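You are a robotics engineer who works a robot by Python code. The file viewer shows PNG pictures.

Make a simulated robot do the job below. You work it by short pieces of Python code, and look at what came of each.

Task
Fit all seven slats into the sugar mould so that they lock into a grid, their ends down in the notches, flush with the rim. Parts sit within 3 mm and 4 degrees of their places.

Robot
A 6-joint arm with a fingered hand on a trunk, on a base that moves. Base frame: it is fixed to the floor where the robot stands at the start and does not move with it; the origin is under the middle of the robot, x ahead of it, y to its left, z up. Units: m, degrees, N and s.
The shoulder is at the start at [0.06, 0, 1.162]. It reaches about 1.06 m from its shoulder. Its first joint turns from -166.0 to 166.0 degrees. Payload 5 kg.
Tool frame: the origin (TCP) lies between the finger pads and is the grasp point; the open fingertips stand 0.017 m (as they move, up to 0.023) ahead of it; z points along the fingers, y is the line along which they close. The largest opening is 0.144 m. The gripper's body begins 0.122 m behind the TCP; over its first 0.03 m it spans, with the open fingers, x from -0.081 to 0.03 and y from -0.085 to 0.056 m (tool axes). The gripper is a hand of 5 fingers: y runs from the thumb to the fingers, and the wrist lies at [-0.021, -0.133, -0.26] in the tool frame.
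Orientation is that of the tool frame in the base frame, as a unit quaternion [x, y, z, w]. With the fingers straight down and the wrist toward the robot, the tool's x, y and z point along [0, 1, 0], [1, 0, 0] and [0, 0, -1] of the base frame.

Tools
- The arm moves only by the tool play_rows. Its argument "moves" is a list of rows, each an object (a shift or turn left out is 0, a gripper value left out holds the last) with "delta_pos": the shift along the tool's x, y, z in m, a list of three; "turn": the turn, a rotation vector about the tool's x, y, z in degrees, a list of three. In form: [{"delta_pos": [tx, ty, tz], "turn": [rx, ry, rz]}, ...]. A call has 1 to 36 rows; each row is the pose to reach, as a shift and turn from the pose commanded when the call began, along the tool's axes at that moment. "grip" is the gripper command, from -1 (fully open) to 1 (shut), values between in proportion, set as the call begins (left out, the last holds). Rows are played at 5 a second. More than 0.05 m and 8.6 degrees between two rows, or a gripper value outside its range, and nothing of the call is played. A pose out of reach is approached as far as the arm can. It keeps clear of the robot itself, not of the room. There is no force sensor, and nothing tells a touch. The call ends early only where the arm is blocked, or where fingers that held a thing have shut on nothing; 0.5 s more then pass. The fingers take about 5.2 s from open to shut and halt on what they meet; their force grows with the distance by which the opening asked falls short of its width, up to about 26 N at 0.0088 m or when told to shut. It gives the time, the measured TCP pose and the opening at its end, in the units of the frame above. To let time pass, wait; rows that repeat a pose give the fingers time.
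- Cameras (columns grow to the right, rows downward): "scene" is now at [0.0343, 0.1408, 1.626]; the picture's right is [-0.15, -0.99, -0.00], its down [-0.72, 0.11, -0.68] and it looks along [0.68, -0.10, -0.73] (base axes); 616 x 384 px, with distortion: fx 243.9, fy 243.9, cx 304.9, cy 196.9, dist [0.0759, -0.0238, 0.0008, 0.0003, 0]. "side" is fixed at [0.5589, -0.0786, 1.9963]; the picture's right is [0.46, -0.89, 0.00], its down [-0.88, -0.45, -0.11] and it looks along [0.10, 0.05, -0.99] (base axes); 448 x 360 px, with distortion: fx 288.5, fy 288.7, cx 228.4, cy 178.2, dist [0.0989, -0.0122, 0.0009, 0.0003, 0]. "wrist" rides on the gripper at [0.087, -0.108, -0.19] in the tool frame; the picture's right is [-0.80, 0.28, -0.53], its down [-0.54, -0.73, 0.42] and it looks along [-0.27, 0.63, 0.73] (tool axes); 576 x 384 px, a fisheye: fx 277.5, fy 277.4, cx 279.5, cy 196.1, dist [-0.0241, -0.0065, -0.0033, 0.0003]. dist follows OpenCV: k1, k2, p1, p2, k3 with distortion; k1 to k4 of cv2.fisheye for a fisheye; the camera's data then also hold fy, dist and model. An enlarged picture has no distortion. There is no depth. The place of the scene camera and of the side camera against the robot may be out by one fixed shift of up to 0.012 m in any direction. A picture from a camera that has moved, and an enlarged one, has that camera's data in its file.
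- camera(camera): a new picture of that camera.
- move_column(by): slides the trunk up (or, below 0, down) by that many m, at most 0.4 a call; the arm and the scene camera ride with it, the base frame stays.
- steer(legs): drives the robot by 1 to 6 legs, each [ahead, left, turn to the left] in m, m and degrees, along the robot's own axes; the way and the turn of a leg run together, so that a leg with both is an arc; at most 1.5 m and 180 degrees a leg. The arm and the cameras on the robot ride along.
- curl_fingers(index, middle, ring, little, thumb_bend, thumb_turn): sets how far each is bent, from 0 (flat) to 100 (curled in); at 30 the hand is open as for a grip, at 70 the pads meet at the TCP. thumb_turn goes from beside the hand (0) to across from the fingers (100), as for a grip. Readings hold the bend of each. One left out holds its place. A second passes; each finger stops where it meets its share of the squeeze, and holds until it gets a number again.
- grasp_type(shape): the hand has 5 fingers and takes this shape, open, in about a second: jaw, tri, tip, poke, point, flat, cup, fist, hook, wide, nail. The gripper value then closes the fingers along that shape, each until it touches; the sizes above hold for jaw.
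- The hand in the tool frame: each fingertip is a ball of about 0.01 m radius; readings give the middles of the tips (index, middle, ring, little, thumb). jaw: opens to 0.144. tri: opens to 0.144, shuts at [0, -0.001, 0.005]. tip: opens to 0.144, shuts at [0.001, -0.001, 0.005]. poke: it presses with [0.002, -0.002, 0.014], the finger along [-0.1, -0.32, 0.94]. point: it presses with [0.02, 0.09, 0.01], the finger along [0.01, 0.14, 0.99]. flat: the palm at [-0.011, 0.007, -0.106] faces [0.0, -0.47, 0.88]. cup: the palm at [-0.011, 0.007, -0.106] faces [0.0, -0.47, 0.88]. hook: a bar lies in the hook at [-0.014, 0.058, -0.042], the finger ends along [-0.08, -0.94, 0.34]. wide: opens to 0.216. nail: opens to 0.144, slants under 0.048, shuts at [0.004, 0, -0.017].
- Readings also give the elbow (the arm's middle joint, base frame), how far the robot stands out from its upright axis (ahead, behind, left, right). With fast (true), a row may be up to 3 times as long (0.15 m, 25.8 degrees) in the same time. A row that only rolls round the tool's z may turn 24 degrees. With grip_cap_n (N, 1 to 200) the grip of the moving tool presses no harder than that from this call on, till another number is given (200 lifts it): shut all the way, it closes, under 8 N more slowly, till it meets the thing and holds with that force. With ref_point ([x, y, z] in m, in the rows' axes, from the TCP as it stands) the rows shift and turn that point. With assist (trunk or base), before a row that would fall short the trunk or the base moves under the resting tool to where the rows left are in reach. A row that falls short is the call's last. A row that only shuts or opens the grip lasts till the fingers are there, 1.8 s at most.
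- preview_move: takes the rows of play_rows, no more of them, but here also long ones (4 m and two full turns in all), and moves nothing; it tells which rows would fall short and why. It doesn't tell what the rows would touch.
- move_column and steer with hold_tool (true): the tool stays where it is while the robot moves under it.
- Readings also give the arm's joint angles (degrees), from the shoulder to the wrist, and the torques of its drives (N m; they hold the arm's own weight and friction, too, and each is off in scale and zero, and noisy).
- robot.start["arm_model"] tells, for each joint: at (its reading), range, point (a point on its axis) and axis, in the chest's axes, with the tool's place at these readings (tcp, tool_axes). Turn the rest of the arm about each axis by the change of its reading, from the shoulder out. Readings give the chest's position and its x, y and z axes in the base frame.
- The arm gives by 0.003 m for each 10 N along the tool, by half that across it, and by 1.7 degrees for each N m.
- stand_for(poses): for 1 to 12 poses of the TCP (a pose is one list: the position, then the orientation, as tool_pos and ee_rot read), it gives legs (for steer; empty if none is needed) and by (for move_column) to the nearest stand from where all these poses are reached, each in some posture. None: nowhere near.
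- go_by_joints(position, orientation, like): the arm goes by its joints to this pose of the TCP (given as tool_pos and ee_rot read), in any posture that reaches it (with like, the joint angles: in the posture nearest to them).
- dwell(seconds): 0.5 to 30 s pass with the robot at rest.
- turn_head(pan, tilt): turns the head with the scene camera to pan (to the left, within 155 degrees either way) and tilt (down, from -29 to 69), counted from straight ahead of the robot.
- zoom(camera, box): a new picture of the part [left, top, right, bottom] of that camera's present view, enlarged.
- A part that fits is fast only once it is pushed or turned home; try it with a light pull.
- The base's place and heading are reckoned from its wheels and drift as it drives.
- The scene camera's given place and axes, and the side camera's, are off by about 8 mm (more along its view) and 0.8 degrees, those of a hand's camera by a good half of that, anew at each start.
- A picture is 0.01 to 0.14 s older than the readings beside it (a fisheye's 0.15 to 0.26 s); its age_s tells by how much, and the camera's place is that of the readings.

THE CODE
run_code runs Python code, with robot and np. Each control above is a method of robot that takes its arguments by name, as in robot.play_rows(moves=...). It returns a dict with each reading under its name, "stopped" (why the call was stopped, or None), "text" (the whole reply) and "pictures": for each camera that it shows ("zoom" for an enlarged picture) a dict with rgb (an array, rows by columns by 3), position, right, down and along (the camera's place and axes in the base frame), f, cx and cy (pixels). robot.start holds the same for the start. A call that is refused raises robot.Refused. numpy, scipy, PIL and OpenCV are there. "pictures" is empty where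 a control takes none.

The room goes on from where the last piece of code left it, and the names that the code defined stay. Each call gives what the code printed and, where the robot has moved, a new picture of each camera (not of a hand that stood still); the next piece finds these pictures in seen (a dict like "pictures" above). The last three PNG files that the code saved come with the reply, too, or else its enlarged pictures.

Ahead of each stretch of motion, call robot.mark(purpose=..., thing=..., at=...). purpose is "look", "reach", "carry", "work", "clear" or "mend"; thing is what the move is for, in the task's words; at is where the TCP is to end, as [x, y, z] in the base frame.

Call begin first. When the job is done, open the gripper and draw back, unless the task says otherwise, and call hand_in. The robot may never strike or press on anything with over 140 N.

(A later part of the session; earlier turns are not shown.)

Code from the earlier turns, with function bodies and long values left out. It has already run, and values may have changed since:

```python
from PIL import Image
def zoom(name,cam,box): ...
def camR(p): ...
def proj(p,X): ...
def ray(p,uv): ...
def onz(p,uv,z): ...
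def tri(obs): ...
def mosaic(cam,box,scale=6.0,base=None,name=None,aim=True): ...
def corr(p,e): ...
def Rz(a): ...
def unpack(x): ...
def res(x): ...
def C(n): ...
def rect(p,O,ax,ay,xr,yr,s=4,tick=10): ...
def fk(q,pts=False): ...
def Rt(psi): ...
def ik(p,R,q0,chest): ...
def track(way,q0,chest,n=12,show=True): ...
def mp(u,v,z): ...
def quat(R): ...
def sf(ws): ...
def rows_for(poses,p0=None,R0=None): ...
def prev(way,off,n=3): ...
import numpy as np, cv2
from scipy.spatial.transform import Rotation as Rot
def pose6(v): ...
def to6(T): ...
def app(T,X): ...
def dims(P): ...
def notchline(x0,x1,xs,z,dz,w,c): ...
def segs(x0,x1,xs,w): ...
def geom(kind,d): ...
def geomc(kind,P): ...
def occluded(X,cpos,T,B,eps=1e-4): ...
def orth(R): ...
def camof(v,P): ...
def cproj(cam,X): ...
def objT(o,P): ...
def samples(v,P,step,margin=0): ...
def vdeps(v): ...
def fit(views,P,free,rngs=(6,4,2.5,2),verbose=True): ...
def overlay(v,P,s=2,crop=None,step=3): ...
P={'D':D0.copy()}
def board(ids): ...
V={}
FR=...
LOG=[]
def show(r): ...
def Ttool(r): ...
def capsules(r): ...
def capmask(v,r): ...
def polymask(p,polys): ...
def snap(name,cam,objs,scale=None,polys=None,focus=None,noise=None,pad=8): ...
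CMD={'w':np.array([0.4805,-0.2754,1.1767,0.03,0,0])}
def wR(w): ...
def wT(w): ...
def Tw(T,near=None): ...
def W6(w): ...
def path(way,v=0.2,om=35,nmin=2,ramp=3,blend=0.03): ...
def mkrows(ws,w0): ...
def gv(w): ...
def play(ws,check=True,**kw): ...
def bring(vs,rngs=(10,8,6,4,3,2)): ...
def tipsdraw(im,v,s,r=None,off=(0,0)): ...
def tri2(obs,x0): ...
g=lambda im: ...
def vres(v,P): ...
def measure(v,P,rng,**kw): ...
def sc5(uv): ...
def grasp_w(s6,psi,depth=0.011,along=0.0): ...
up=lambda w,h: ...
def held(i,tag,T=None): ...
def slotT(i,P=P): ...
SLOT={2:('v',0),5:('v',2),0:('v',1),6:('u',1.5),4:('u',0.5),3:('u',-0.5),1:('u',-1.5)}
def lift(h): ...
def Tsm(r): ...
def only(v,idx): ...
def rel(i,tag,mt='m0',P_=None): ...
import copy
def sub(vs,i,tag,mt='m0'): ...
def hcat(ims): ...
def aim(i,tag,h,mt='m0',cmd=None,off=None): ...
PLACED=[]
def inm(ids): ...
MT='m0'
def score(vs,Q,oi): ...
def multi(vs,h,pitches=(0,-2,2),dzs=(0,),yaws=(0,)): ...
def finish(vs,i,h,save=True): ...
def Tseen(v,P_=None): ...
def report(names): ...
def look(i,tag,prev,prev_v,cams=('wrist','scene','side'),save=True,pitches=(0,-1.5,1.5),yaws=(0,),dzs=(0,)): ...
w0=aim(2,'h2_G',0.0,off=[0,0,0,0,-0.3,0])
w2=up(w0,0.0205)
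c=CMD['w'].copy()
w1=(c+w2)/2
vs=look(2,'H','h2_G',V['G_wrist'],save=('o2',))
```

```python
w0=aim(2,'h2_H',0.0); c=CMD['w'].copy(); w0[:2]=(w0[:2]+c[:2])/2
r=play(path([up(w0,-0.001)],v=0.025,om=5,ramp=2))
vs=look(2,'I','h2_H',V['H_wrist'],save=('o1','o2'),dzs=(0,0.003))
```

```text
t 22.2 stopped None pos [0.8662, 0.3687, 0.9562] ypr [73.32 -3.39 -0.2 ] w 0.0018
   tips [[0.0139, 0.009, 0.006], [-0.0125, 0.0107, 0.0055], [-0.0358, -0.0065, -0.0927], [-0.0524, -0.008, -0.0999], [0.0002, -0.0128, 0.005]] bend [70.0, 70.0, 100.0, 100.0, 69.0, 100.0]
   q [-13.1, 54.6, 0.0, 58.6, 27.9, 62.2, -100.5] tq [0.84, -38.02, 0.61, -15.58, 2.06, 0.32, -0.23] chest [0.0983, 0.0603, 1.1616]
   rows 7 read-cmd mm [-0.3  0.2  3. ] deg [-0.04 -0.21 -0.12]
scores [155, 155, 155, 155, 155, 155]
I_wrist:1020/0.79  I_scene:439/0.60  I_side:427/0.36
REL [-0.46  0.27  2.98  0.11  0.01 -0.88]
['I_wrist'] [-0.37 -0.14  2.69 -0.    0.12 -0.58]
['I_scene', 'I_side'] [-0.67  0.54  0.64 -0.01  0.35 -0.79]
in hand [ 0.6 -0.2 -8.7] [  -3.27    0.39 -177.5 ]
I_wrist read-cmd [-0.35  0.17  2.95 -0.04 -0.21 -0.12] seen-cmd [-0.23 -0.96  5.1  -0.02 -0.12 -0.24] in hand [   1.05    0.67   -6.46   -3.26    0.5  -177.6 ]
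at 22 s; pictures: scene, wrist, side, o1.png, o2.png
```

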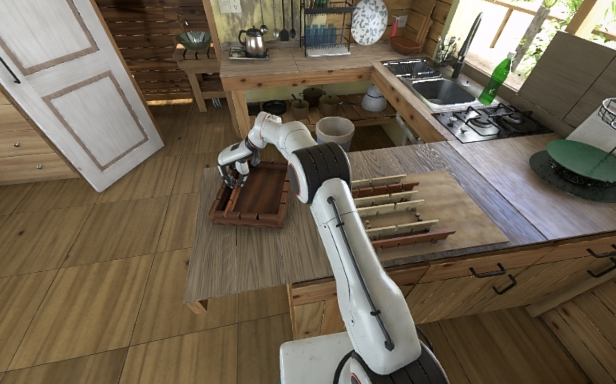

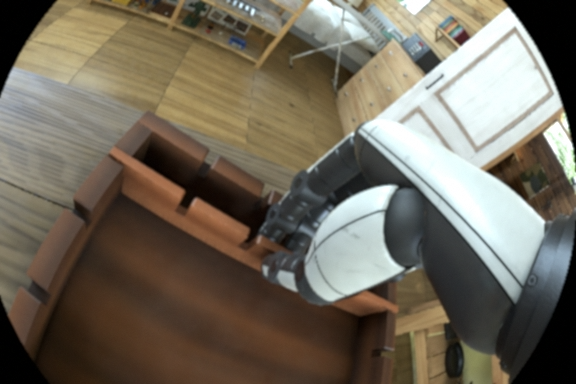

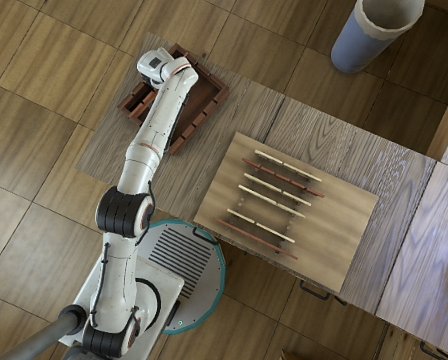

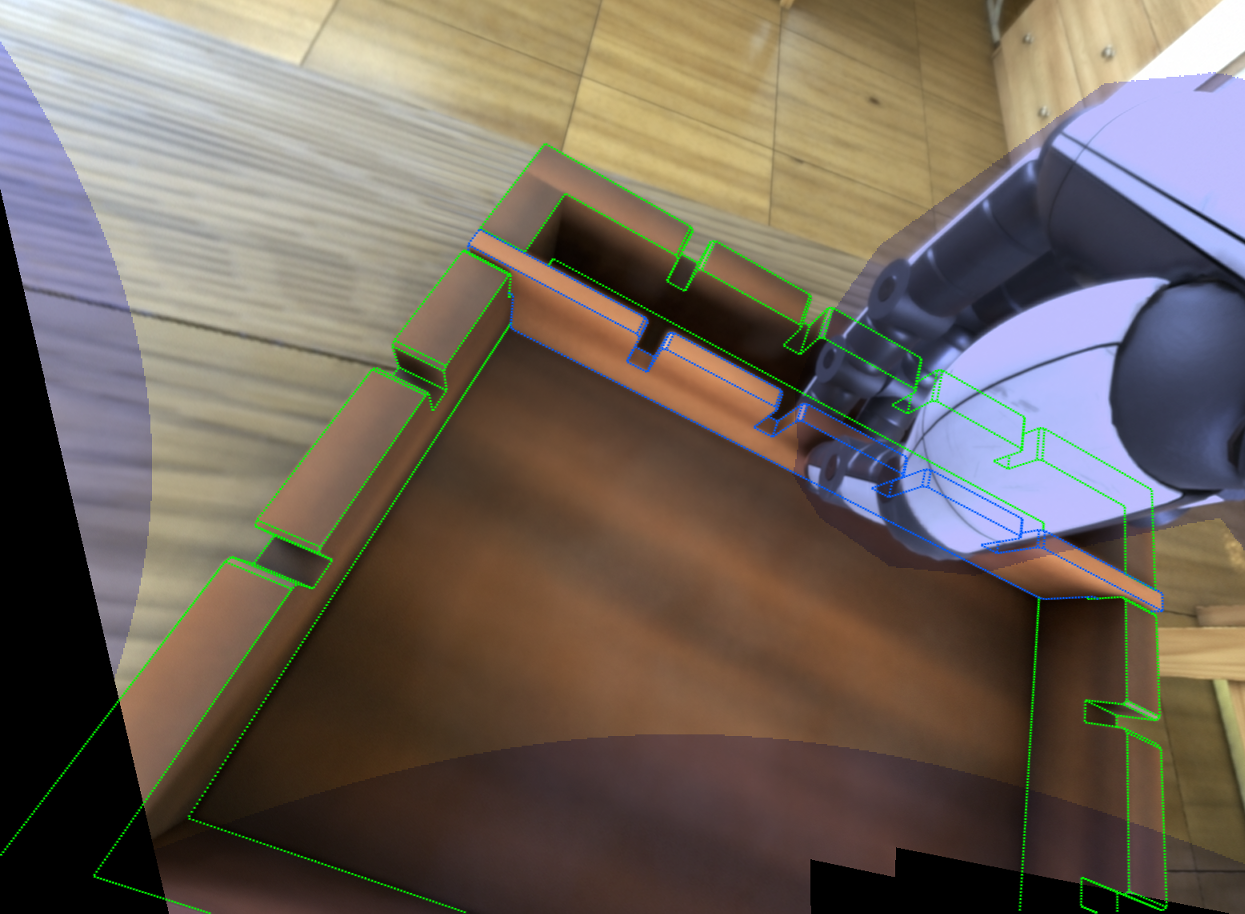

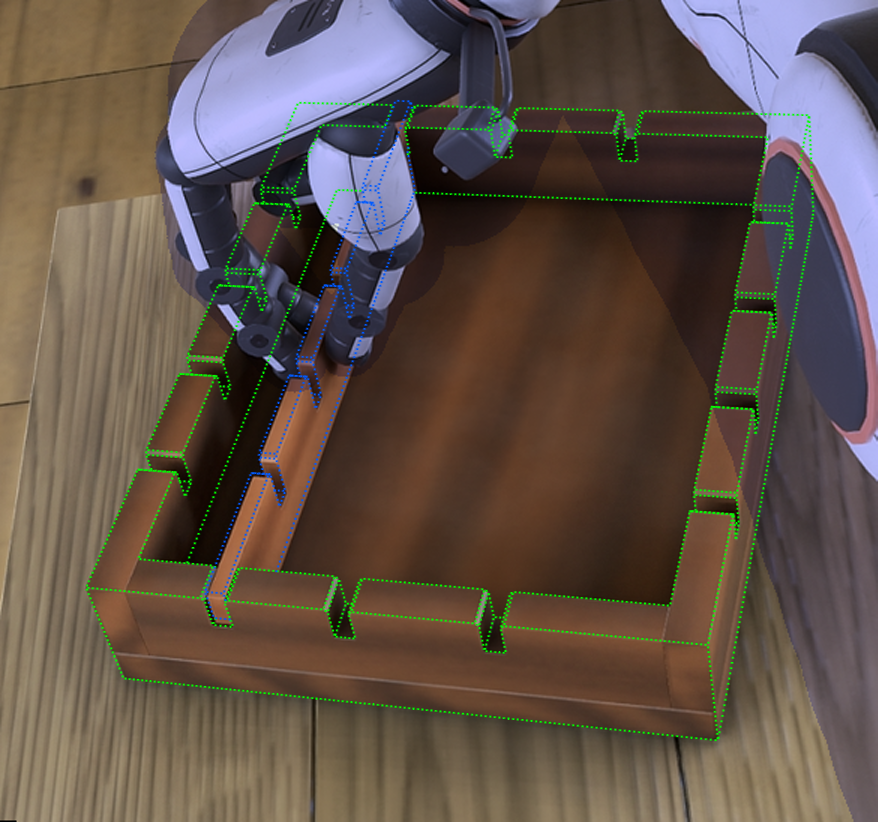

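```python
def Tcam(p):
    A=np.eye(4);A[:3,:3]=camR(p).T;A[:3,3]=p['position'];return A
Xc=np.linalg.inv(Ttool(robot.start))@Tcam(robot.start['pictures']['wrist']); print(Xc)
k6=np.array([1e3]*3+[1]*3)
for n in ('B_w_s','C_w_s','D_w','E_w','F_wrist','G_wrist','H_wrist','I_wrist'):
    b=V[n]['pic']['base']; print(n,b['age_s'],((Tw(Tcam(b)@np.linalg.inv(Xc),0)-Tw(Ttool(V[n]['r']),0))*k6).round(2),(V[n]['pic']['position']-b['position'])*1e3)
for i in range(2):
    r=robot.camera(camera='wrist'); print(r['text'],r['pictures']['wrist']['age_s'],r['pictures']['wrist']['position'],V['I_wrist']['pic']['position'])
a=mosaic('wrist',[90,125,170,205],scale=6); b=mosaic('wrist',[335,275,410,340],scale=6)
c=cv2.resize(V['I_scene']['pic']['rgb'][340:450,100:250],None,fx=4,fy=4,interpolation=cv2.INTER_CUBIC)
Image.fromarray(hcat([g(a['rgb']),g(b['rgb']),g(c)])).save('o1.png')
```

```text
[[-0.7968 -0.5429 -0.2655  0.0868]
 [ 0.2857 -0.7255  0.6261 -0.1089]
 [-0.5325  0.423   0.7332 -0.1895]
 [ 0.      0.      0.      1.    ]]
B_w_s 0.223 [-0.68 -0.29  0.09 -0.08 -0.07 -0.16] [0. 0. 0.]
C_w_s 0.245 [-1.1  -1.02  1.52 -0.03 -0.07 -0.2 ] [0. 0. 0.]
D_w 0.231 [-0.03 -0.99  0.17  0.04  0.02 -0.05] [0. 0. 0.]
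E_w 0.236 [-0.46  0.4  -0.73 -0.02 -0.11 -0.1 ] [0. 0. 0.]
F_wrist 0.221 [-1.3  -0.4   0.21  0.06 -0.09 -0.06] [0. 0. 0.]
G_wrist 0.239 [-0.31  0.66  0.25 -0.04 -0.24 -0.02] [0. 0. 0.]
H_wrist 0.223 [-2.04 -0.09 -0.27  0.02 -0.09 -0.16] [0. 0. 0.]
I_wrist 0.225 [-0.17  1.37 -0.45  0.04 -0.23 -0.06] [0. 0. 0.]
taken 0.225 [0.7475 0.2796 1.1376] [0.7475 0.2796 1.1376]
taken 0.225 [0.7475 0.2796 1.1376] [0.7475 0.2796 1.1376]
at 22 s; pictures: o1.png
```

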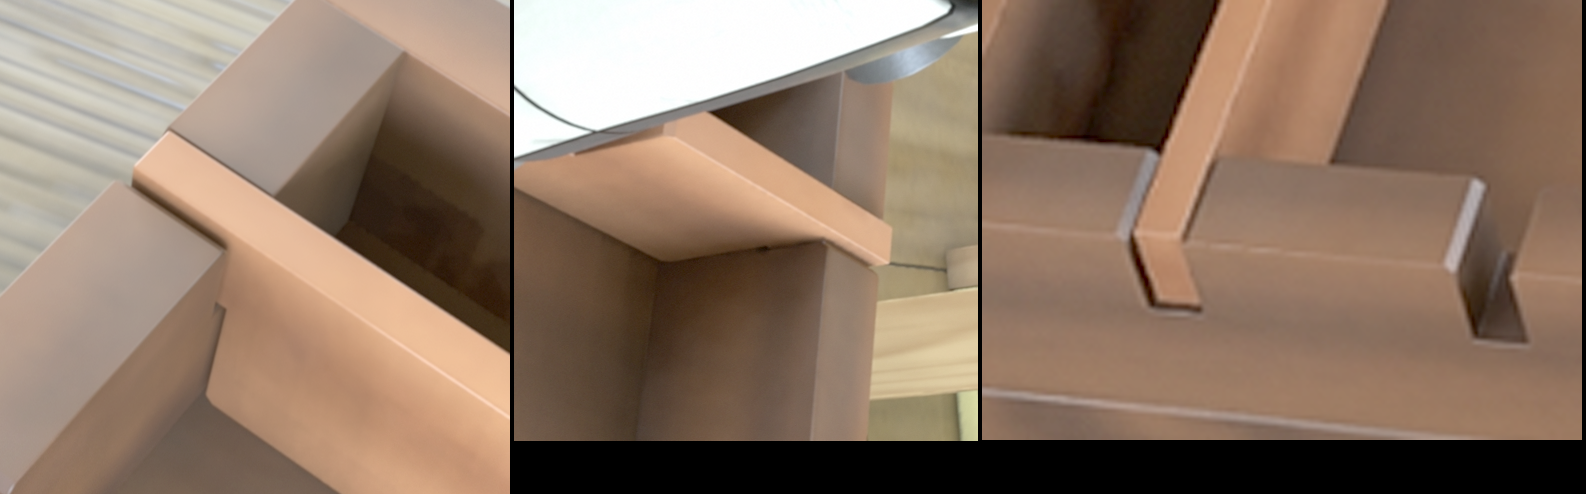

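```python
def Tseen(v,P_=None):
    Q=P_ or P; R1,c1,_,_=camof(v,Q); R0,c0,_,_=camof(dict(v,noise=None),Q)
    A=np.eye(4);A[:3,:3]=R1.T;A[:3,3]=c1; B=np.eye(4);B[:3,:3]=R0.T;B[:3,3]=c0
    return A@np.linalg.inv(B)@Tcam(v['pic']['base'])@np.linalg.inv(Xc)
Xs=[np.linalg.inv(Ttool(V[n]['r']))@Tcam(V[n]['pic']['base']) for n in ('B_w_s','C_w_s','D_w','E_w','F_wrist','G_wrist','H_wrist','I_wrist')]+[Xc]
Xc=np.eye(4); Xc[:3,:3]=Rot.from_matrix([x[:3,:3] for x in Xs]).mean().as_matrix(); Xc[:3,3]=np.mean([x[:3,3] for x in Xs],0); print(Xc)
robot.mark(purpose='work',thing='press the first long slat home',at=[float(a) for a in up(CMD['w'],-0.003)[:3]])
c=CMD['w'].copy(); wseat=c.copy()
r=play([up(c,-0.002),up(c,-0.0033),up(c,-0.0035)])
vs=look(2,'J','h2_I',V['I_wrist'],save=False,dzs=(0,0.003),pitches=(0,))
a=mosaic('wrist',[90,125,170,205],scale=6); b=mosaic('wrist',[335,275,410,340],scale=6)
c=cv2.resize(V['J_scene']['pic']['rgb'][340:450,100:250],None,fx=4,fy=4,interpolation=cv2.INTER_CUBIC)
Image.fromarray(hcat([g(a['rgb']),g(b['rgb']),g(c)])).save('o1.png')
```

```text
[[-0.7959 -0.5435 -0.2667  0.0874]
 [ 0.2848 -0.7248  0.6273 -0.1094]
 [-0.5342  0.4234  0.7317 -0.1893]
 [ 0.      0.      0.      1.    ]]
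t 22.9 stopped None pos [0.8669, 0.3697, 0.9551] ypr [73.33 -3.86 -0.25] w 0.0019
   tips [[0.0139, 0.009, 0.006], [-0.0125, 0.0107, 0.0055], [-0.0358, -0.0065, -0.0927], [-0.0524, -0.008, -0.0999], [0.0002, -0.0128, 0.005]] bend [70.0, 70.0, 100.0, 100.0, 69.0, 100.0]
   q [-13.0, 54.7, 0.0, 58.8, 28.5, 62.0, -101.1] tq [0.56, -33.79, 0.9, -14.12, 1.53, -0.39, -0.39] chest [0.0986, 0.0598, 1.161]
   rows 3 read-cmd mm [0.4 1.2 5.4] deg [-0.04 -0.68 -0.17]
scores [212, 215]
J_wrist:1042/0.74  J_scene:427/0.48  J_side:435/0.31
REL [-0.68  0.73  0.65  0.01  0.11 -0.95]
['J_wrist'] [-0.77  0.71  0.76  0.04  0.06 -0.84]
['J_scene', 'J_side'] [-0.7   0.82  0.13 -0.08  0.15 -2.08]
in hand [ 0.8 -1.9 -7.5] [  -3.18    0.36 -177.1 ]
J_wrist read-cmd [ 0.35  1.17  5.35 -0.04 -0.68 -0.17] seen-cmd [ 0.15 -0.31  6.16  0.01 -0.6  -0.26] in hand [   0.99   -0.45   -6.64   -3.13    0.44 -177.19]
at 23 s; pictures: scene, wrist, side, o1.png
```

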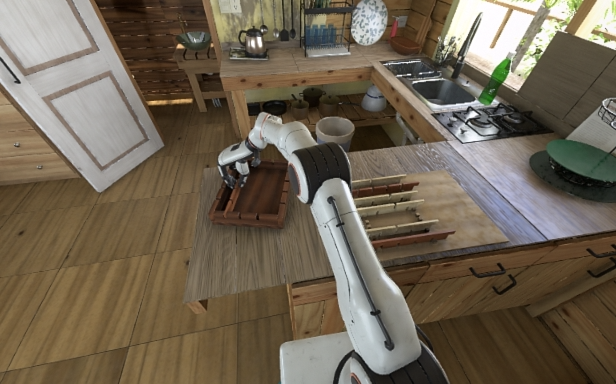

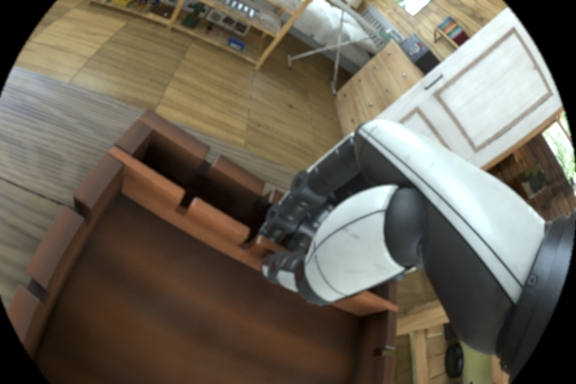

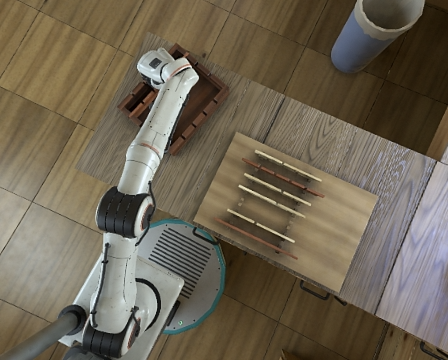

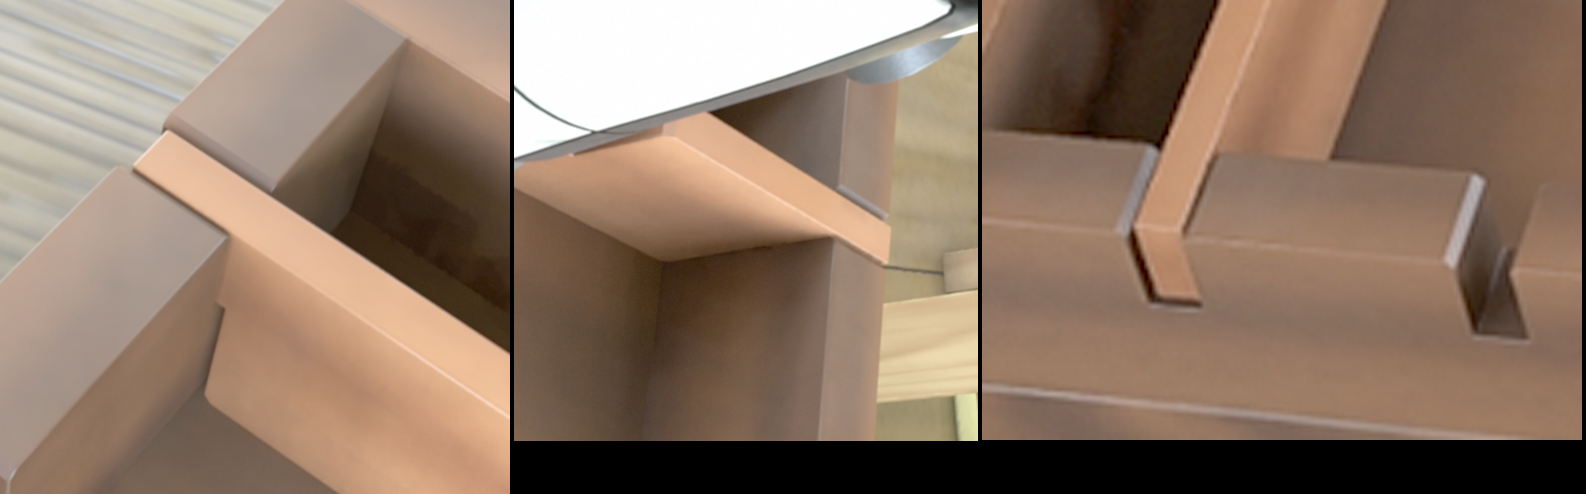

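```python
PLACED=[2]; P['p2']=to6(slotT(2)); ONB=[0,1,3,4,5,6]
def checkboard(tag):
    v=snap(tag,'side',board(ONB)); Q=copy.deepcopy(P); Q0=copy.deepcopy(P)
    fr={'s%d'%i:(P['s%d'%i].copy(),[.005,.005,0,1,0,0]) for i in ONB}
    fit([v],Q,fr,rngs=(5,3,2),verbose=False); fit([dict(V['A_si_s'])],Q0,fr,rngs=(2,),verbose=False); del V[tag]
    for i in ONB: print(i,((Q['s%d'%i]-Q0['s%d'%i])*k6).round(1)[[0,1,3]],end=' | ')
    print(); return Q,Q0
Q,Q0=checkboard('J_b')
assert np.abs(Q['s5']-Q0['s5'])[:2].max()<0.001
def gw(i,psi):
    w=grasp_w(P['s%d'%i],psi); w[:3]+=[0.0003,-0.0008,0.0003]; return w
def settle(ws): ws=list(ws); e=np.array(ws[-1]); return ws[:-1]+[e+(ws[-2]-e)*0.15,e]
def release():
    c=CMD['w'].copy()
    robot.mark(purpose='clear',thing='the seated slat',at=[float(a) for a in up(c,0.004)[:3]])
    return play([up(c,0.003),up(c,0.004)],grip=gv(0.018))
wg=gw(5,1.65)
release()
robot.mark(purpose='reach',thing='second long slat with its slots up',at=[float(a) for a in wg[:3]])
print(LOG[-1]['grip_width']); assert LOG[-1]['grip_width']>0.008
r=play(settle(path([up(CMD['w'],0.075),up(wg,0.075),wg],v=0.2,om=35,blend=0.04,ramp=4)))
```

```text
0 [-0.1  0.   0.1] | 1 [-0.1 -0.   0.1] | 3 [-0.3 -0.1  0.1] | 4 [-0.1 -0.   0.1] | 5 [-0.1 -0.1  0. ] | 6 [-0.  -0.1  0. ] | 
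t 23.7 stopped None pos [0.8666, 0.3692, 0.9552] ypr [73.33 -3.63 -0.28] w 0.0076
   tips [[0.013, 0.0129, 0.0058], [-0.0132, 0.0128, 0.0048], [-0.0358, -0.0065, -0.0927], [-0.0524, -0.008, -0.0999], [-0.0005, -0.0161, 0.0036]] bend [68.0, 69.0, 100.0, 100.0, 68.0, 100.0]
   q [-13.0, 54.7, 0.0, 58.8, 28.2, 62.2, -101.0] tq [0.13, -38.74, 0.57, -16.72, 2.65, 0.05, -0.23] chest [0.099, 0.06, 1.1608]
   rows 2 read-cmd mm [0.1 0.7 1.5] deg [-0.04 -0.46 -0.2 ]
0.0076
Traceback (most recent call last):
  File "code33", line 21, in <module>
    print(LOG[-1]['grip_width']); assert LOG[-1]['grip_width']>0.008
                                         ^^^^^^^^^^^^^^^^^^^^^^^^^^^
AssertionError
at 24 s; pictures: scene, wrist, side, 302_zoom.png, 303_zoom.png, 304_zoom.png
```

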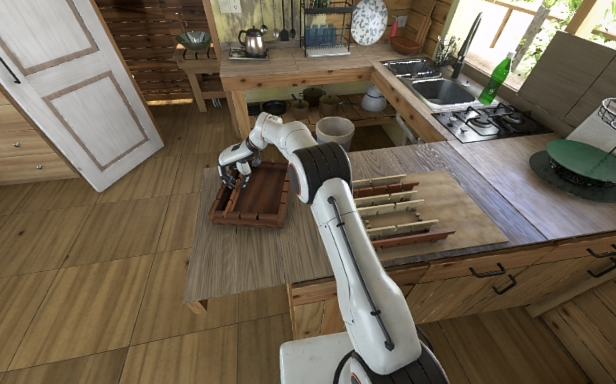

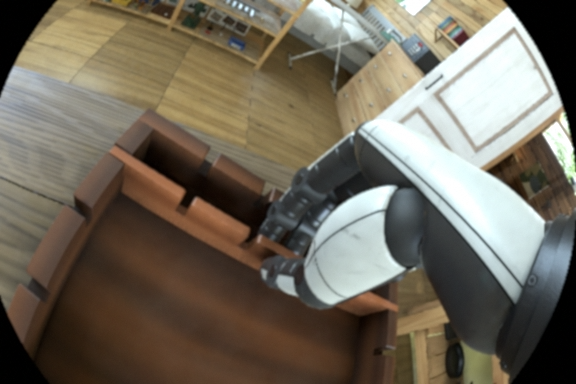

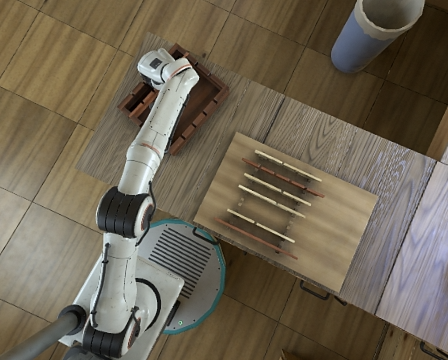

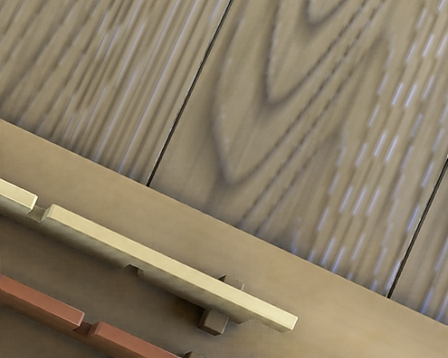

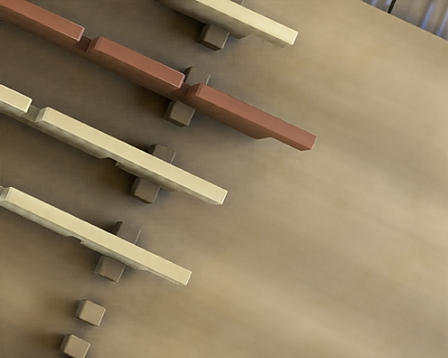

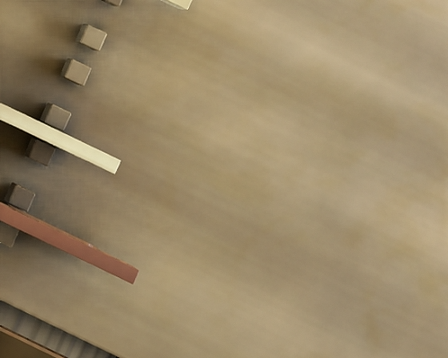

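```python
import ast
def nowtips():
    t=robot.preview_move(moves=[{'delta_pos':[0,0,0]}])['text']; a=np.array(ast.literal_eval(t[t.index('[['):t.rindex(']]')+2])); return np.linalg.norm((a[0]+a[1])/2-a[4])-0.0222,a
o,a=nowtips(); print(o,a); assert o>0.010
r=play(settle(path([up(CMD['w'],0.075),up(wg,0.075),wg],v=0.2,om=35,blend=0.04,ramp=4)))
v=snap('K_w','wrist',board(ONB),scale=2.5,focus=board([3,4,5,6])); bring([v])
print('slat in tool',to6(np.linalg.inv(Tseen(v))@pose6(P['s5']))*k6); report([('K_w',None)])
Image.fromarray(tipsdraw(overlay(v,P,1),v,1)).save('o1.png')
```

```text
0.01455255093187412 [[0.86  0.392 0.949]
 [0.883 0.379 0.95 ]
 [0.897 0.347 1.042]
 [0.913 0.34  1.051]
 [0.862 0.35  0.949]]
t 29.4 stopped None pos [0.7675, -0.1931, 0.9478] ypr [ 1.7  -4.46  0.01] w 0.0174
   tips [[0.0115, 0.0189, 0.0056], [-0.0131, 0.0192, 0.0055], [-0.0345, -0.0102, -0.0796], [-0.0518, -0.0128, -0.0875], [-0.0002, -0.0208, 0.0045]] bend [64.0, 65.0, 95.0, 96.0, 65.0, 100.0]
   q [31.4, 29.7, 0.0, 103.4, 58.1, 27.2, -96.0] tq [0.27, -30.95, 0.47, -15.02, 1.32, 0.29, -0.16] chest [0.0968, 0.0585, 1.1621]
   rows 23 read-cmd mm [1.  1.2 0.1] deg [0.05 0.14 0.01]
K_w:1182/0.53
n_K_w [-0.0619 -0.2095 -0.008   0.0022  0.0016  0.0003]
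slat in tool [   2.4886    0.8041   -5.3526    0.0004   -0.1313 -176.3417]
K_w read-cmd [1.01 1.15 0.07 0.05 0.14 0.01] seen-cmd [-0.36 -1.68  0.61  0.03  0.4   0.12] in hand
at 29 s; pictures: scene, wrist, side, o1.png
```

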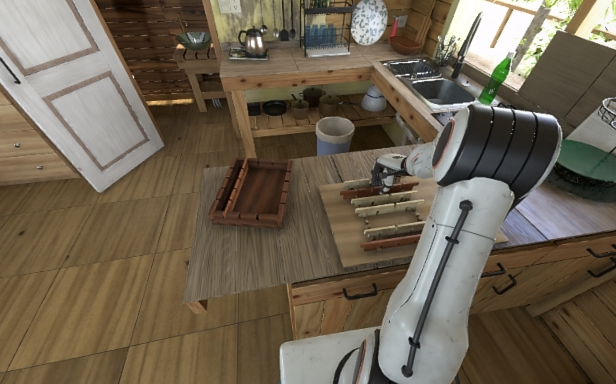

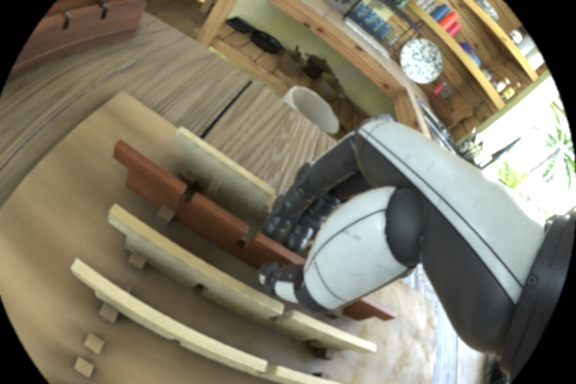

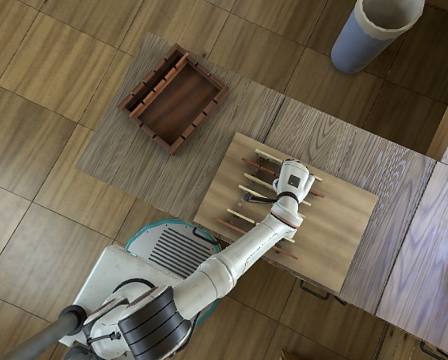

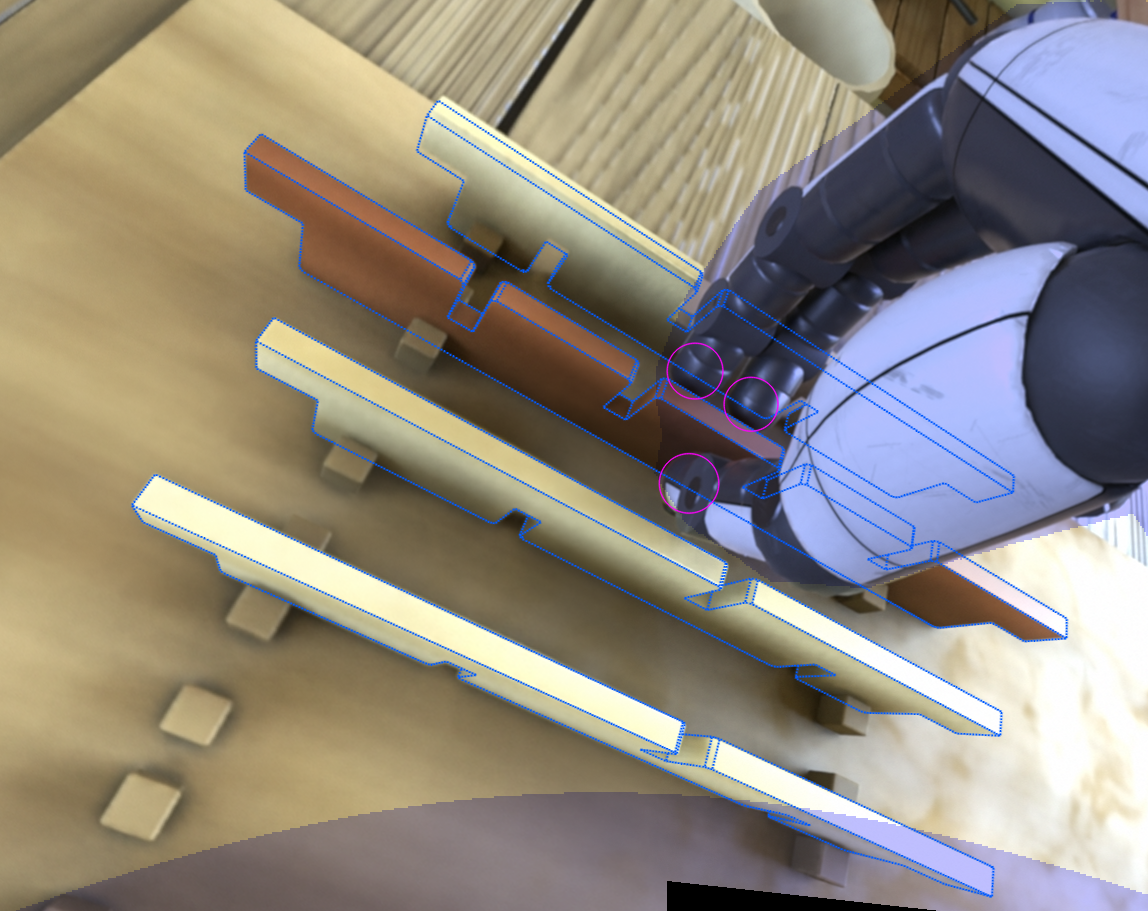

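```python
def fitboard(vs):
    Q=copy.deepcopy(P); ids=[o['pose'] for o in vs[0]['objs'] if o['pose'][0]=='s']
    fit(vs,Q,{k:(P[k].copy(),[.003,.003,.001,1,0.2,5]) for k in ids},rngs=(8,6,4,3,2),verbose=False)
    for k in ids: print(k,((Q[k]-P[k])*k6).round(1))
    return Q
fitboard([dict(V['K_w'])]); del V['K_w']
r=play([wg],grip=1)
def gripped(i,tag,save=True):
    h='h%d_%s'%(i,tag); P[h]=P['s%d'%i].copy(); FR[h]=(P[h].copy(),[.01,.01,.01,3,3,6])
    if i in ONB: ONB.remove(i)
    ob=board(ONB)+[held(i,h)]
    near=[o for o in ob if abs(P[o['pose']][0]-P[h][0])<0.06]
    v=snap(tag+'_wrist','wrist',ob,scale=2.5,focus=near,pad=20)
    fit([v],P,{v['noise']:(np.zeros(6),[.15]*3+[.0015]*3)},rngs=(10,8,6,4,3,2),verbose=False)
    multi([v],h,pitches=(0,),yaws=(0,-1,1)); fit([v],P,{h:FR[h],v['noise']:(np.zeros(6),[.15]*3+[.001]*3)},rngs=(3,2))
    print('moved by grip',((P[h]-P['s%d'%i])*k6).round(2)); report([(v['name'],h)])
    if ONB: fitboard([dict(v)])
    if save: Image.fromarray(overlay(v,P,0.8,step=4)).save('o1.png')
    return v
vg=gripped(5,'L')
report([('D_w','h2_D'),('E_w','h2_E'),('F_wrist','h2_F'),('G_wrist','h2_G'),('H_wrist','h2_H')])
```

```text
s0 [0. 0. 0. 0. 0. 0.]
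s1 [0. 0. 0. 0. 0. 0.]
s3 [-0.   0.1 -0.1 -0.   0.  -0.1]
s4 [ 0.1  0.  -0.1 -0.  -0.   0. ]
s5 [ 0.  -0.2 -0.   0.1 -0.1  0.1]
s6 [ 3.   0.   0.2 -0.  -0.   4.2]
t 30.9 stopped None pos [0.7675, -0.193, 0.9473] ypr [ 1.7  -4.22  0.1 ] w 0.0025
   tips [[0.0126, 0.01, 0.0045], [-0.013, 0.011, 0.0048], [-0.0359, -0.0093, -0.0871], [-0.0508, -0.0103, -0.0958], [0.0004, -0.0128, 0.0041]] bend [70.0, 70.0, 99.0, 100.0, 69.0, 100.0]
   q [31.4, 29.7, 0.0, 103.4, 58.1, 27.2, -95.9] tq [1.28, -31.43, 0.73, -16.2, 1.13, 0.44, -0.21] chest [0.0969, 0.0585, 1.1621]
   rows 1 read-cmd mm [ 1.   1.3 -0.4] deg [0.05 0.38 0.1 ]
scores [196, 196, 196]
L_wrist:1242/0.45
moved by grip [-0.15  0.04  0.66 -0.04 -0.2   0.21]
L_wrist read-cmd [ 1.01  1.25 -0.43  0.05  0.38  0.1 ] seen-cmd [-0.06 -0.02  0.28  0.03  0.32  0.08] in hand [   0.88    0.39   -6.38    0.06    0.11 -176.05]
s0 [0. 0. 0. 0. 0. 0.]
s1 [0. 0. 0. 0. 0. 0.]
s3 [-0.1  0.  -0.  -0.   0.   0.1]
s4 [ 0.1  0.  -0.1 -0.  -0.1  0.1]
s6 [ 0.  -0.2 -0.1 -0.   0.  -0. ]
D_w read-cmd [-0.18  0.88 -0.73 -0.04  0.14 -0.14] seen-cmd [-0.65 -0.04  0.05 -0.1   0.25 -0.06] in hand [   0.88    0.47   -6.43   -0.66    0.01 -176.87]
E_w read-cmd [ 1.39  0.44 -0.05  0.12 -0.01  0.1 ] seen-cmd [ 1.49  0.98  0.02  0.13 -0.07  0.01] in hand [   0.51    0.21   -6.74   -1.02   -0.47 -176.62]
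F_wrist read-cmd [-1.15  1.55 -0.89 -0.08  0.01  0.02] seen-cmd [-0.94  0.8   0.47  0.05  0.03  0.28] in hand [   0.91    0.29   -6.33   -0.98    1.17 -177.03]
G_wrist read-cmd [-0.54  0.49  1.4  -0.02  0.2   0.13] seen-cmd [-0.82 -0.45  1.43 -0.12  0.02  0.66] in hand [   0.94    0.26   -6.1    -3.21    0.35 -176.55]
H_wrist read-cmd [ 0.49  0.98  0.99 -0.05 -0.07  0.21] seen-cmd [-0.3   0.41  1.16  0.03 -0.05  0.08] in hand [   1.04   -0.08   -6.45   -3.1     0.18 -176.77]
at 31 s; pictures: scene, wrist, side, o1.png
```

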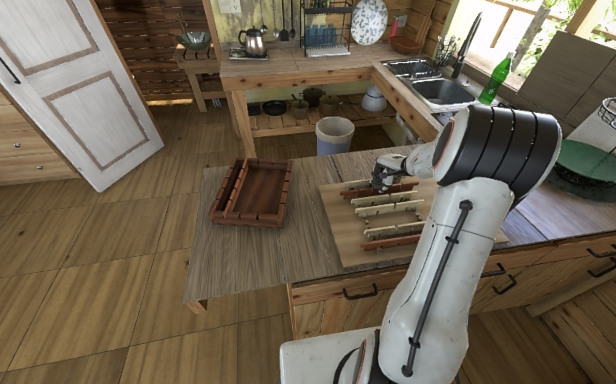

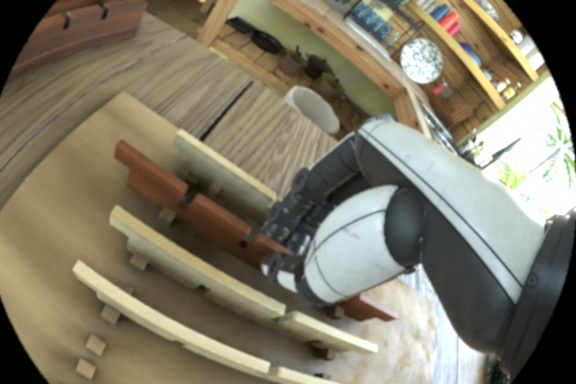

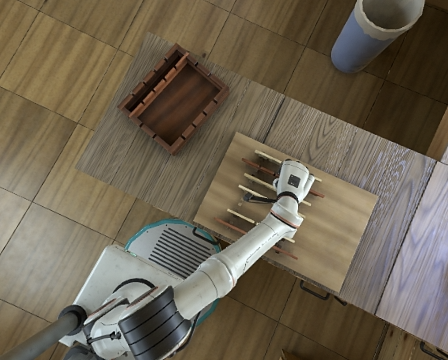

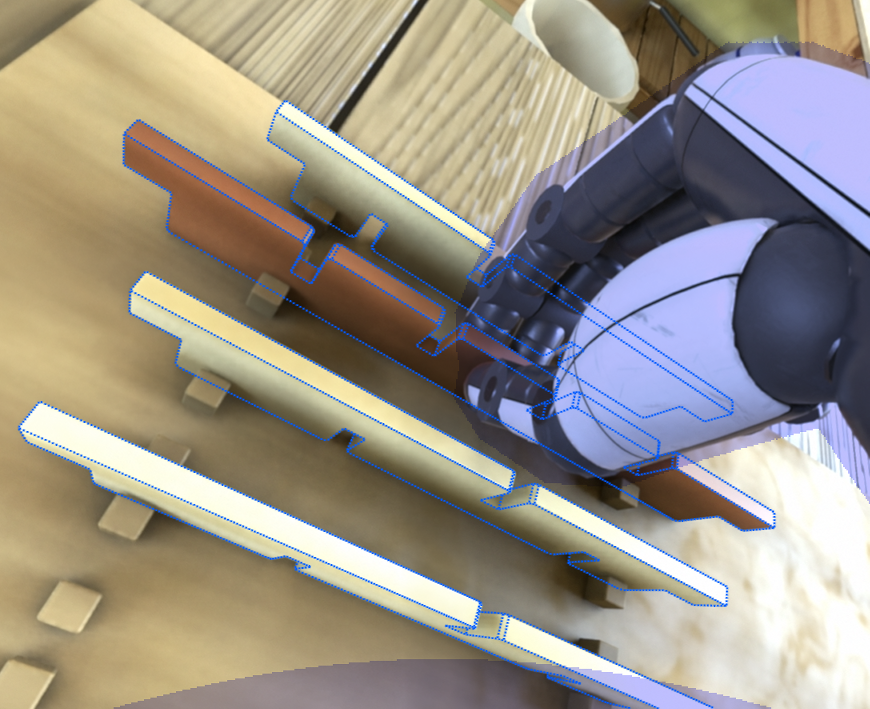

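```python
def checkmould(tag,save=False):
    ob=[dict(kind='mould',pose=MT)]+inm(PLACED)
    v=snap(tag+'_side','side',ob); v2=snap(tag+'_scene','scene',ob); Q=copy.deepcopy(P)
    fit([only(v,[0])],Q,{MT:(P[MT].copy(),[.01,.01,0,2,0,0])},rngs=(8,6,4,2),verbose=False); d=(Q[MT]-P[MT])*k6; print('mould moved',d.round(2))
    fr={'p%d'%i:(to6(slotT(i)),[.001,.001,.002,.3,.5,2]) for i in PLACED}; fr[v2['noise']]=FR[v2['noise']]
    fit([v,v2],Q,fr,rngs=(4,3,2),verbose=False)
    for i in PLACED: print('  slat',i,(to6(np.linalg.inv(slotT(i))@pose6(Q['p%d'%i]))*k6).round(2))
    if save: Image.fromarray(hcat([v['pic']['rgb'],v2['pic']['rgb']])).save('o3.png')
    return d,Q
d,Q=checkmould('M',save=True)
```

```text
mould moved [-0.12 -0.07  0.    0.01  0.    0.  ]
  slat 2 [-0.8   0.75  0.04 -0.05  0.05 -1.74]
at 31 s; pictures: o3.png
```

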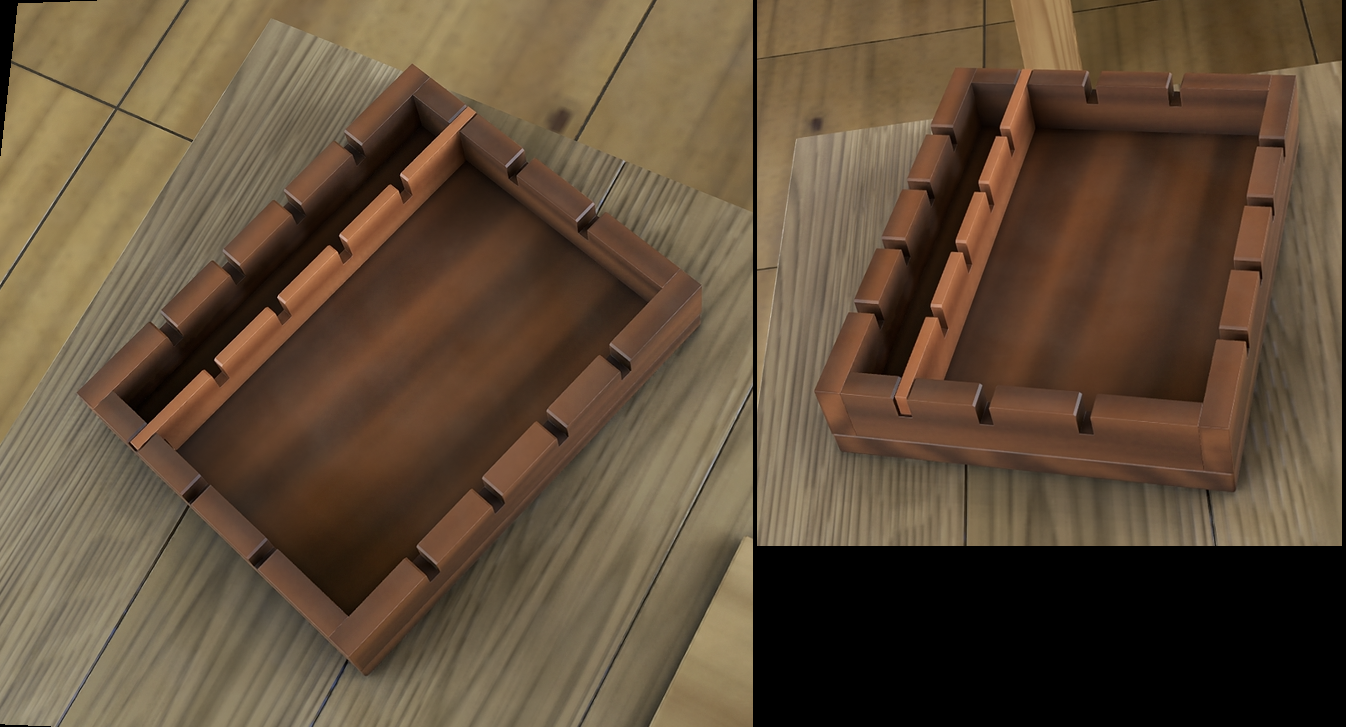

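```python
P['p2']=Q['p2'].copy()
BIAS=np.array([-0.5e-3,0.3e-3,0.7e-3,0,0,0.1])
def nominal(i,inh,h,off=None,bias=None):
    O=pose6(off) if off is not None else np.eye(4)
    near=76 if SLOT[i][0]=='v' else -13
    return Tw(pose6(P[MT])@lift(h)@slotT(i)@O@np.linalg.inv(inh),near)-(BIAS if bias is None else bias)
def inhand(v,h): return np.linalg.inv(Tseen(v))@pose6(P[h])
wp=nominal(5,inhand(vg,'h5_L'),0.050); print(wp)
robot.mark(purpose='carry',thing='second long slat with its slots up',at=[float(a) for a in up(wp,-0.05)[:3]])
r=play(settle(path([up(CMD['w'],0.095),up(wp,0.035),wp],v=0.2,om=35,blend=0.04,ramp=5)))
vs=look(5,'N','h5_L',vg,save=('o2',),pitches=(0,),yaws=(0,-1,1))
```

```text
[ 0.8389  0.2537  1.0048 76.554  -3.9375 -0.204 ]
t 36.0 stopped None pos [0.839, 0.2539, 1.0039] ypr [76.32 -3.7  -0.02] w 0.0025
   tips [[0.0117, 0.0102, 0.0046], [-0.0134, 0.0098, 0.0045], [-0.0354, -0.0064, -0.0925], [-0.0518, -0.008, -0.0998], [0.0004, -0.0128, 0.0041]] bend [70.0, 70.0, 100.0, 100.0, 69.0, 100.0]
   q [-3.6, 44.5, 0.0, 69.4, 25.5, 71.8, -113.7] tq [1.12, -38.21, 0.86, -17.32, 2.7, 1.04, -0.2] chest [0.0994, 0.0603, 1.1624]
   rows 20 read-cmd mm [ 0.1  0.2 -0.9] deg [-0.23  0.24  0.19]
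scores [245, 245, 245]
N_wrist:1260/0.45  N_scene:798/0.39  N_side:403/0.48
REL [-1.01  0.66 49.89 -0.17  0.81  0.11]
['N_wrist'] [-1.08  0.27 49.78 -0.2   0.84  0.42]
['N_scene', 'N_side'] [-1.57  0.67 48.37 -0.28  0.92  0.46]
in hand [ 0.5 -0.3 -7.9] [  -0.06   -0.78 -176.18]
N_wrist read-cmd [ 0.11  0.22 -0.87 -0.23  0.24  0.19] seen-cmd [ 0.19  0.25  0.68 -0.17  0.25  0.1 ] in hand [   0.55   -0.41   -6.35   -0.     -0.7  -176.19]
at 36 s; pictures: scene, wrist, side, o2.png
```

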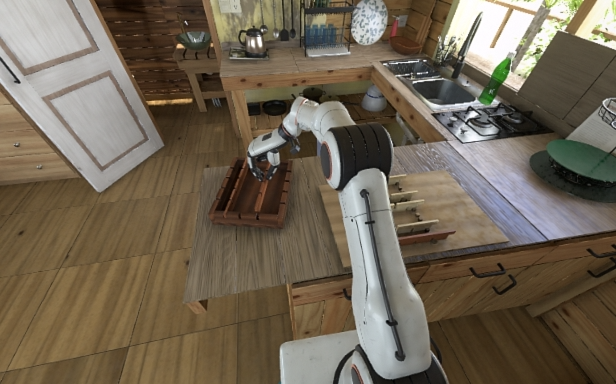

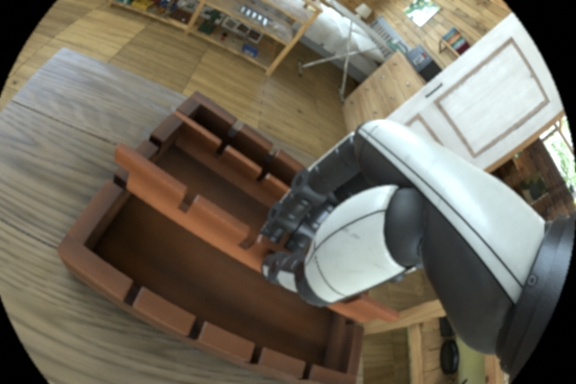

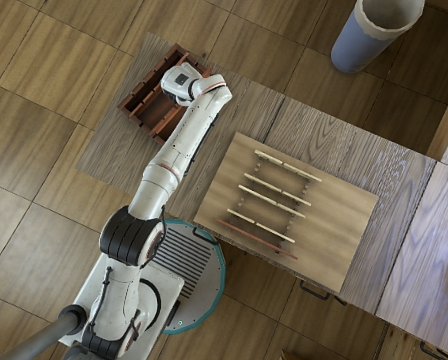

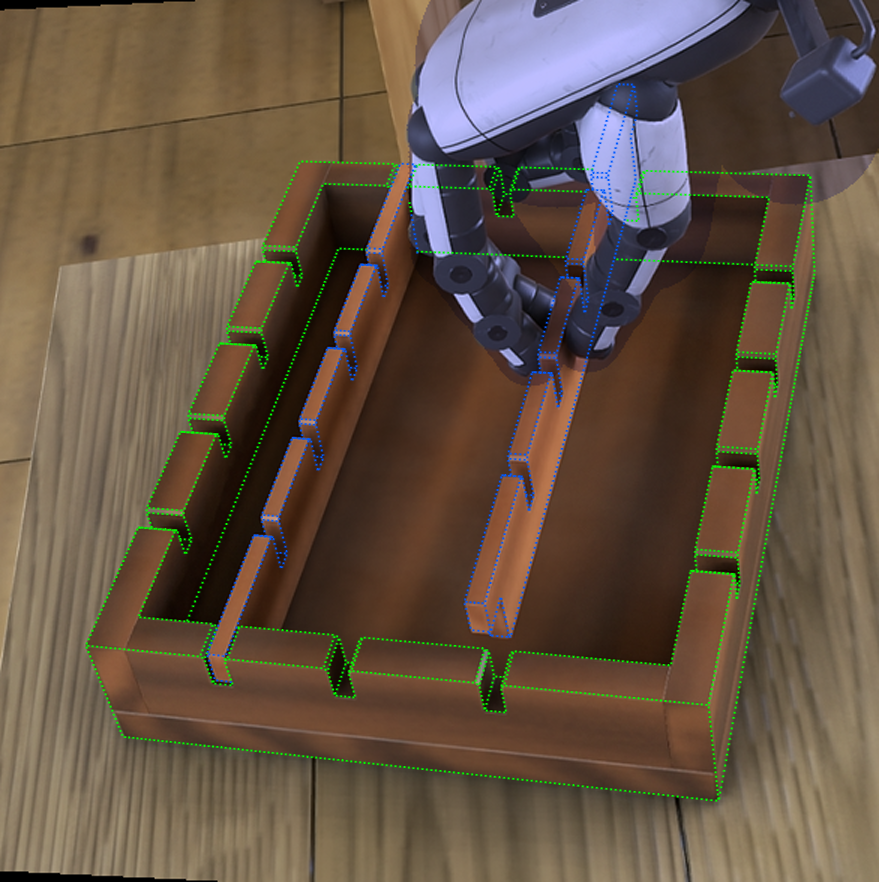

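```python
def target(i,h,v,off=None,gain=0.5):
    a=aim(i,h,0.0,MT,off=off); b=nominal(i,inhand(v,h),0.0,off=off); print('aim-nominal',((a-b)*k6).round(2)); return a*gain+b*(1-gain)
w0=target(5,'h5_N',vs[0])
r=play(settle(path([up(w0,0.046),up(w0,0.012)],v=0.035,om=5,blend=0.003,ramp=2)))
vs=look(5,'O','h5_N',vs[0],save=('o2',),pitches=(0,-2,2),yaws=(0,))
```

```text
aim-nominal [-0.7   0.05  0.02  0.17 -0.26 -0.  ]
t 38.0 stopped None pos [0.838, 0.2566, 0.9743] ypr [76.3  -4.45  0.42] w 0.0034
   tips [[0.0112, 0.0108, 0.0053], [-0.0134, 0.0098, 0.0045], [-0.0354, -0.0064, -0.0925], [-0.0518, -0.008, -0.0998], [-0.0013, -0.0137, 0.0042]] bend [70.0, 70.0, 100.0, 100.0, 69.0, 100.0]
   q [-3.6, 46.8, 0.0, 70.0, 28.2, 69.7, -115.6] tq [2.18, -27.1, 0.5, -11.47, 0.49, -0.91, -0.53] chest [0.0968, 0.0593, 1.1616]
   rows 9 read-cmd mm [-0.3  2.   7.4] deg [-0.28 -0.53 -0.19]
scores [295, 295, 295]
O_wrist:1345/0.47  O_scene:735/0.34  O_side:461/0.35
REL [ 0.08 -1.15 21.25 -0.46  1.34 -0.93]
['O_wrist'] [ 0.03 -1.18 21.35 -0.43  1.29 -0.8 ]
['O_scene', 'O_side'] [-0.03 -1.16 20.98 -0.56  1.59 -0.99]
in hand [ 0.  -0.7 -8.9] [   0.16   -1.77 -176.46]
O_wrist read-cmd [-0.31  2.04  7.43 -0.28 -0.53 -0.19] seen-cmd [-0.02  1.55  9.4  -0.28 -0.41 -0.35] in hand [   0.4    -0.43   -6.9     0.16   -1.61 -176.58]
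at 38 s; pictures: scene, wrist, side, o2.png
```

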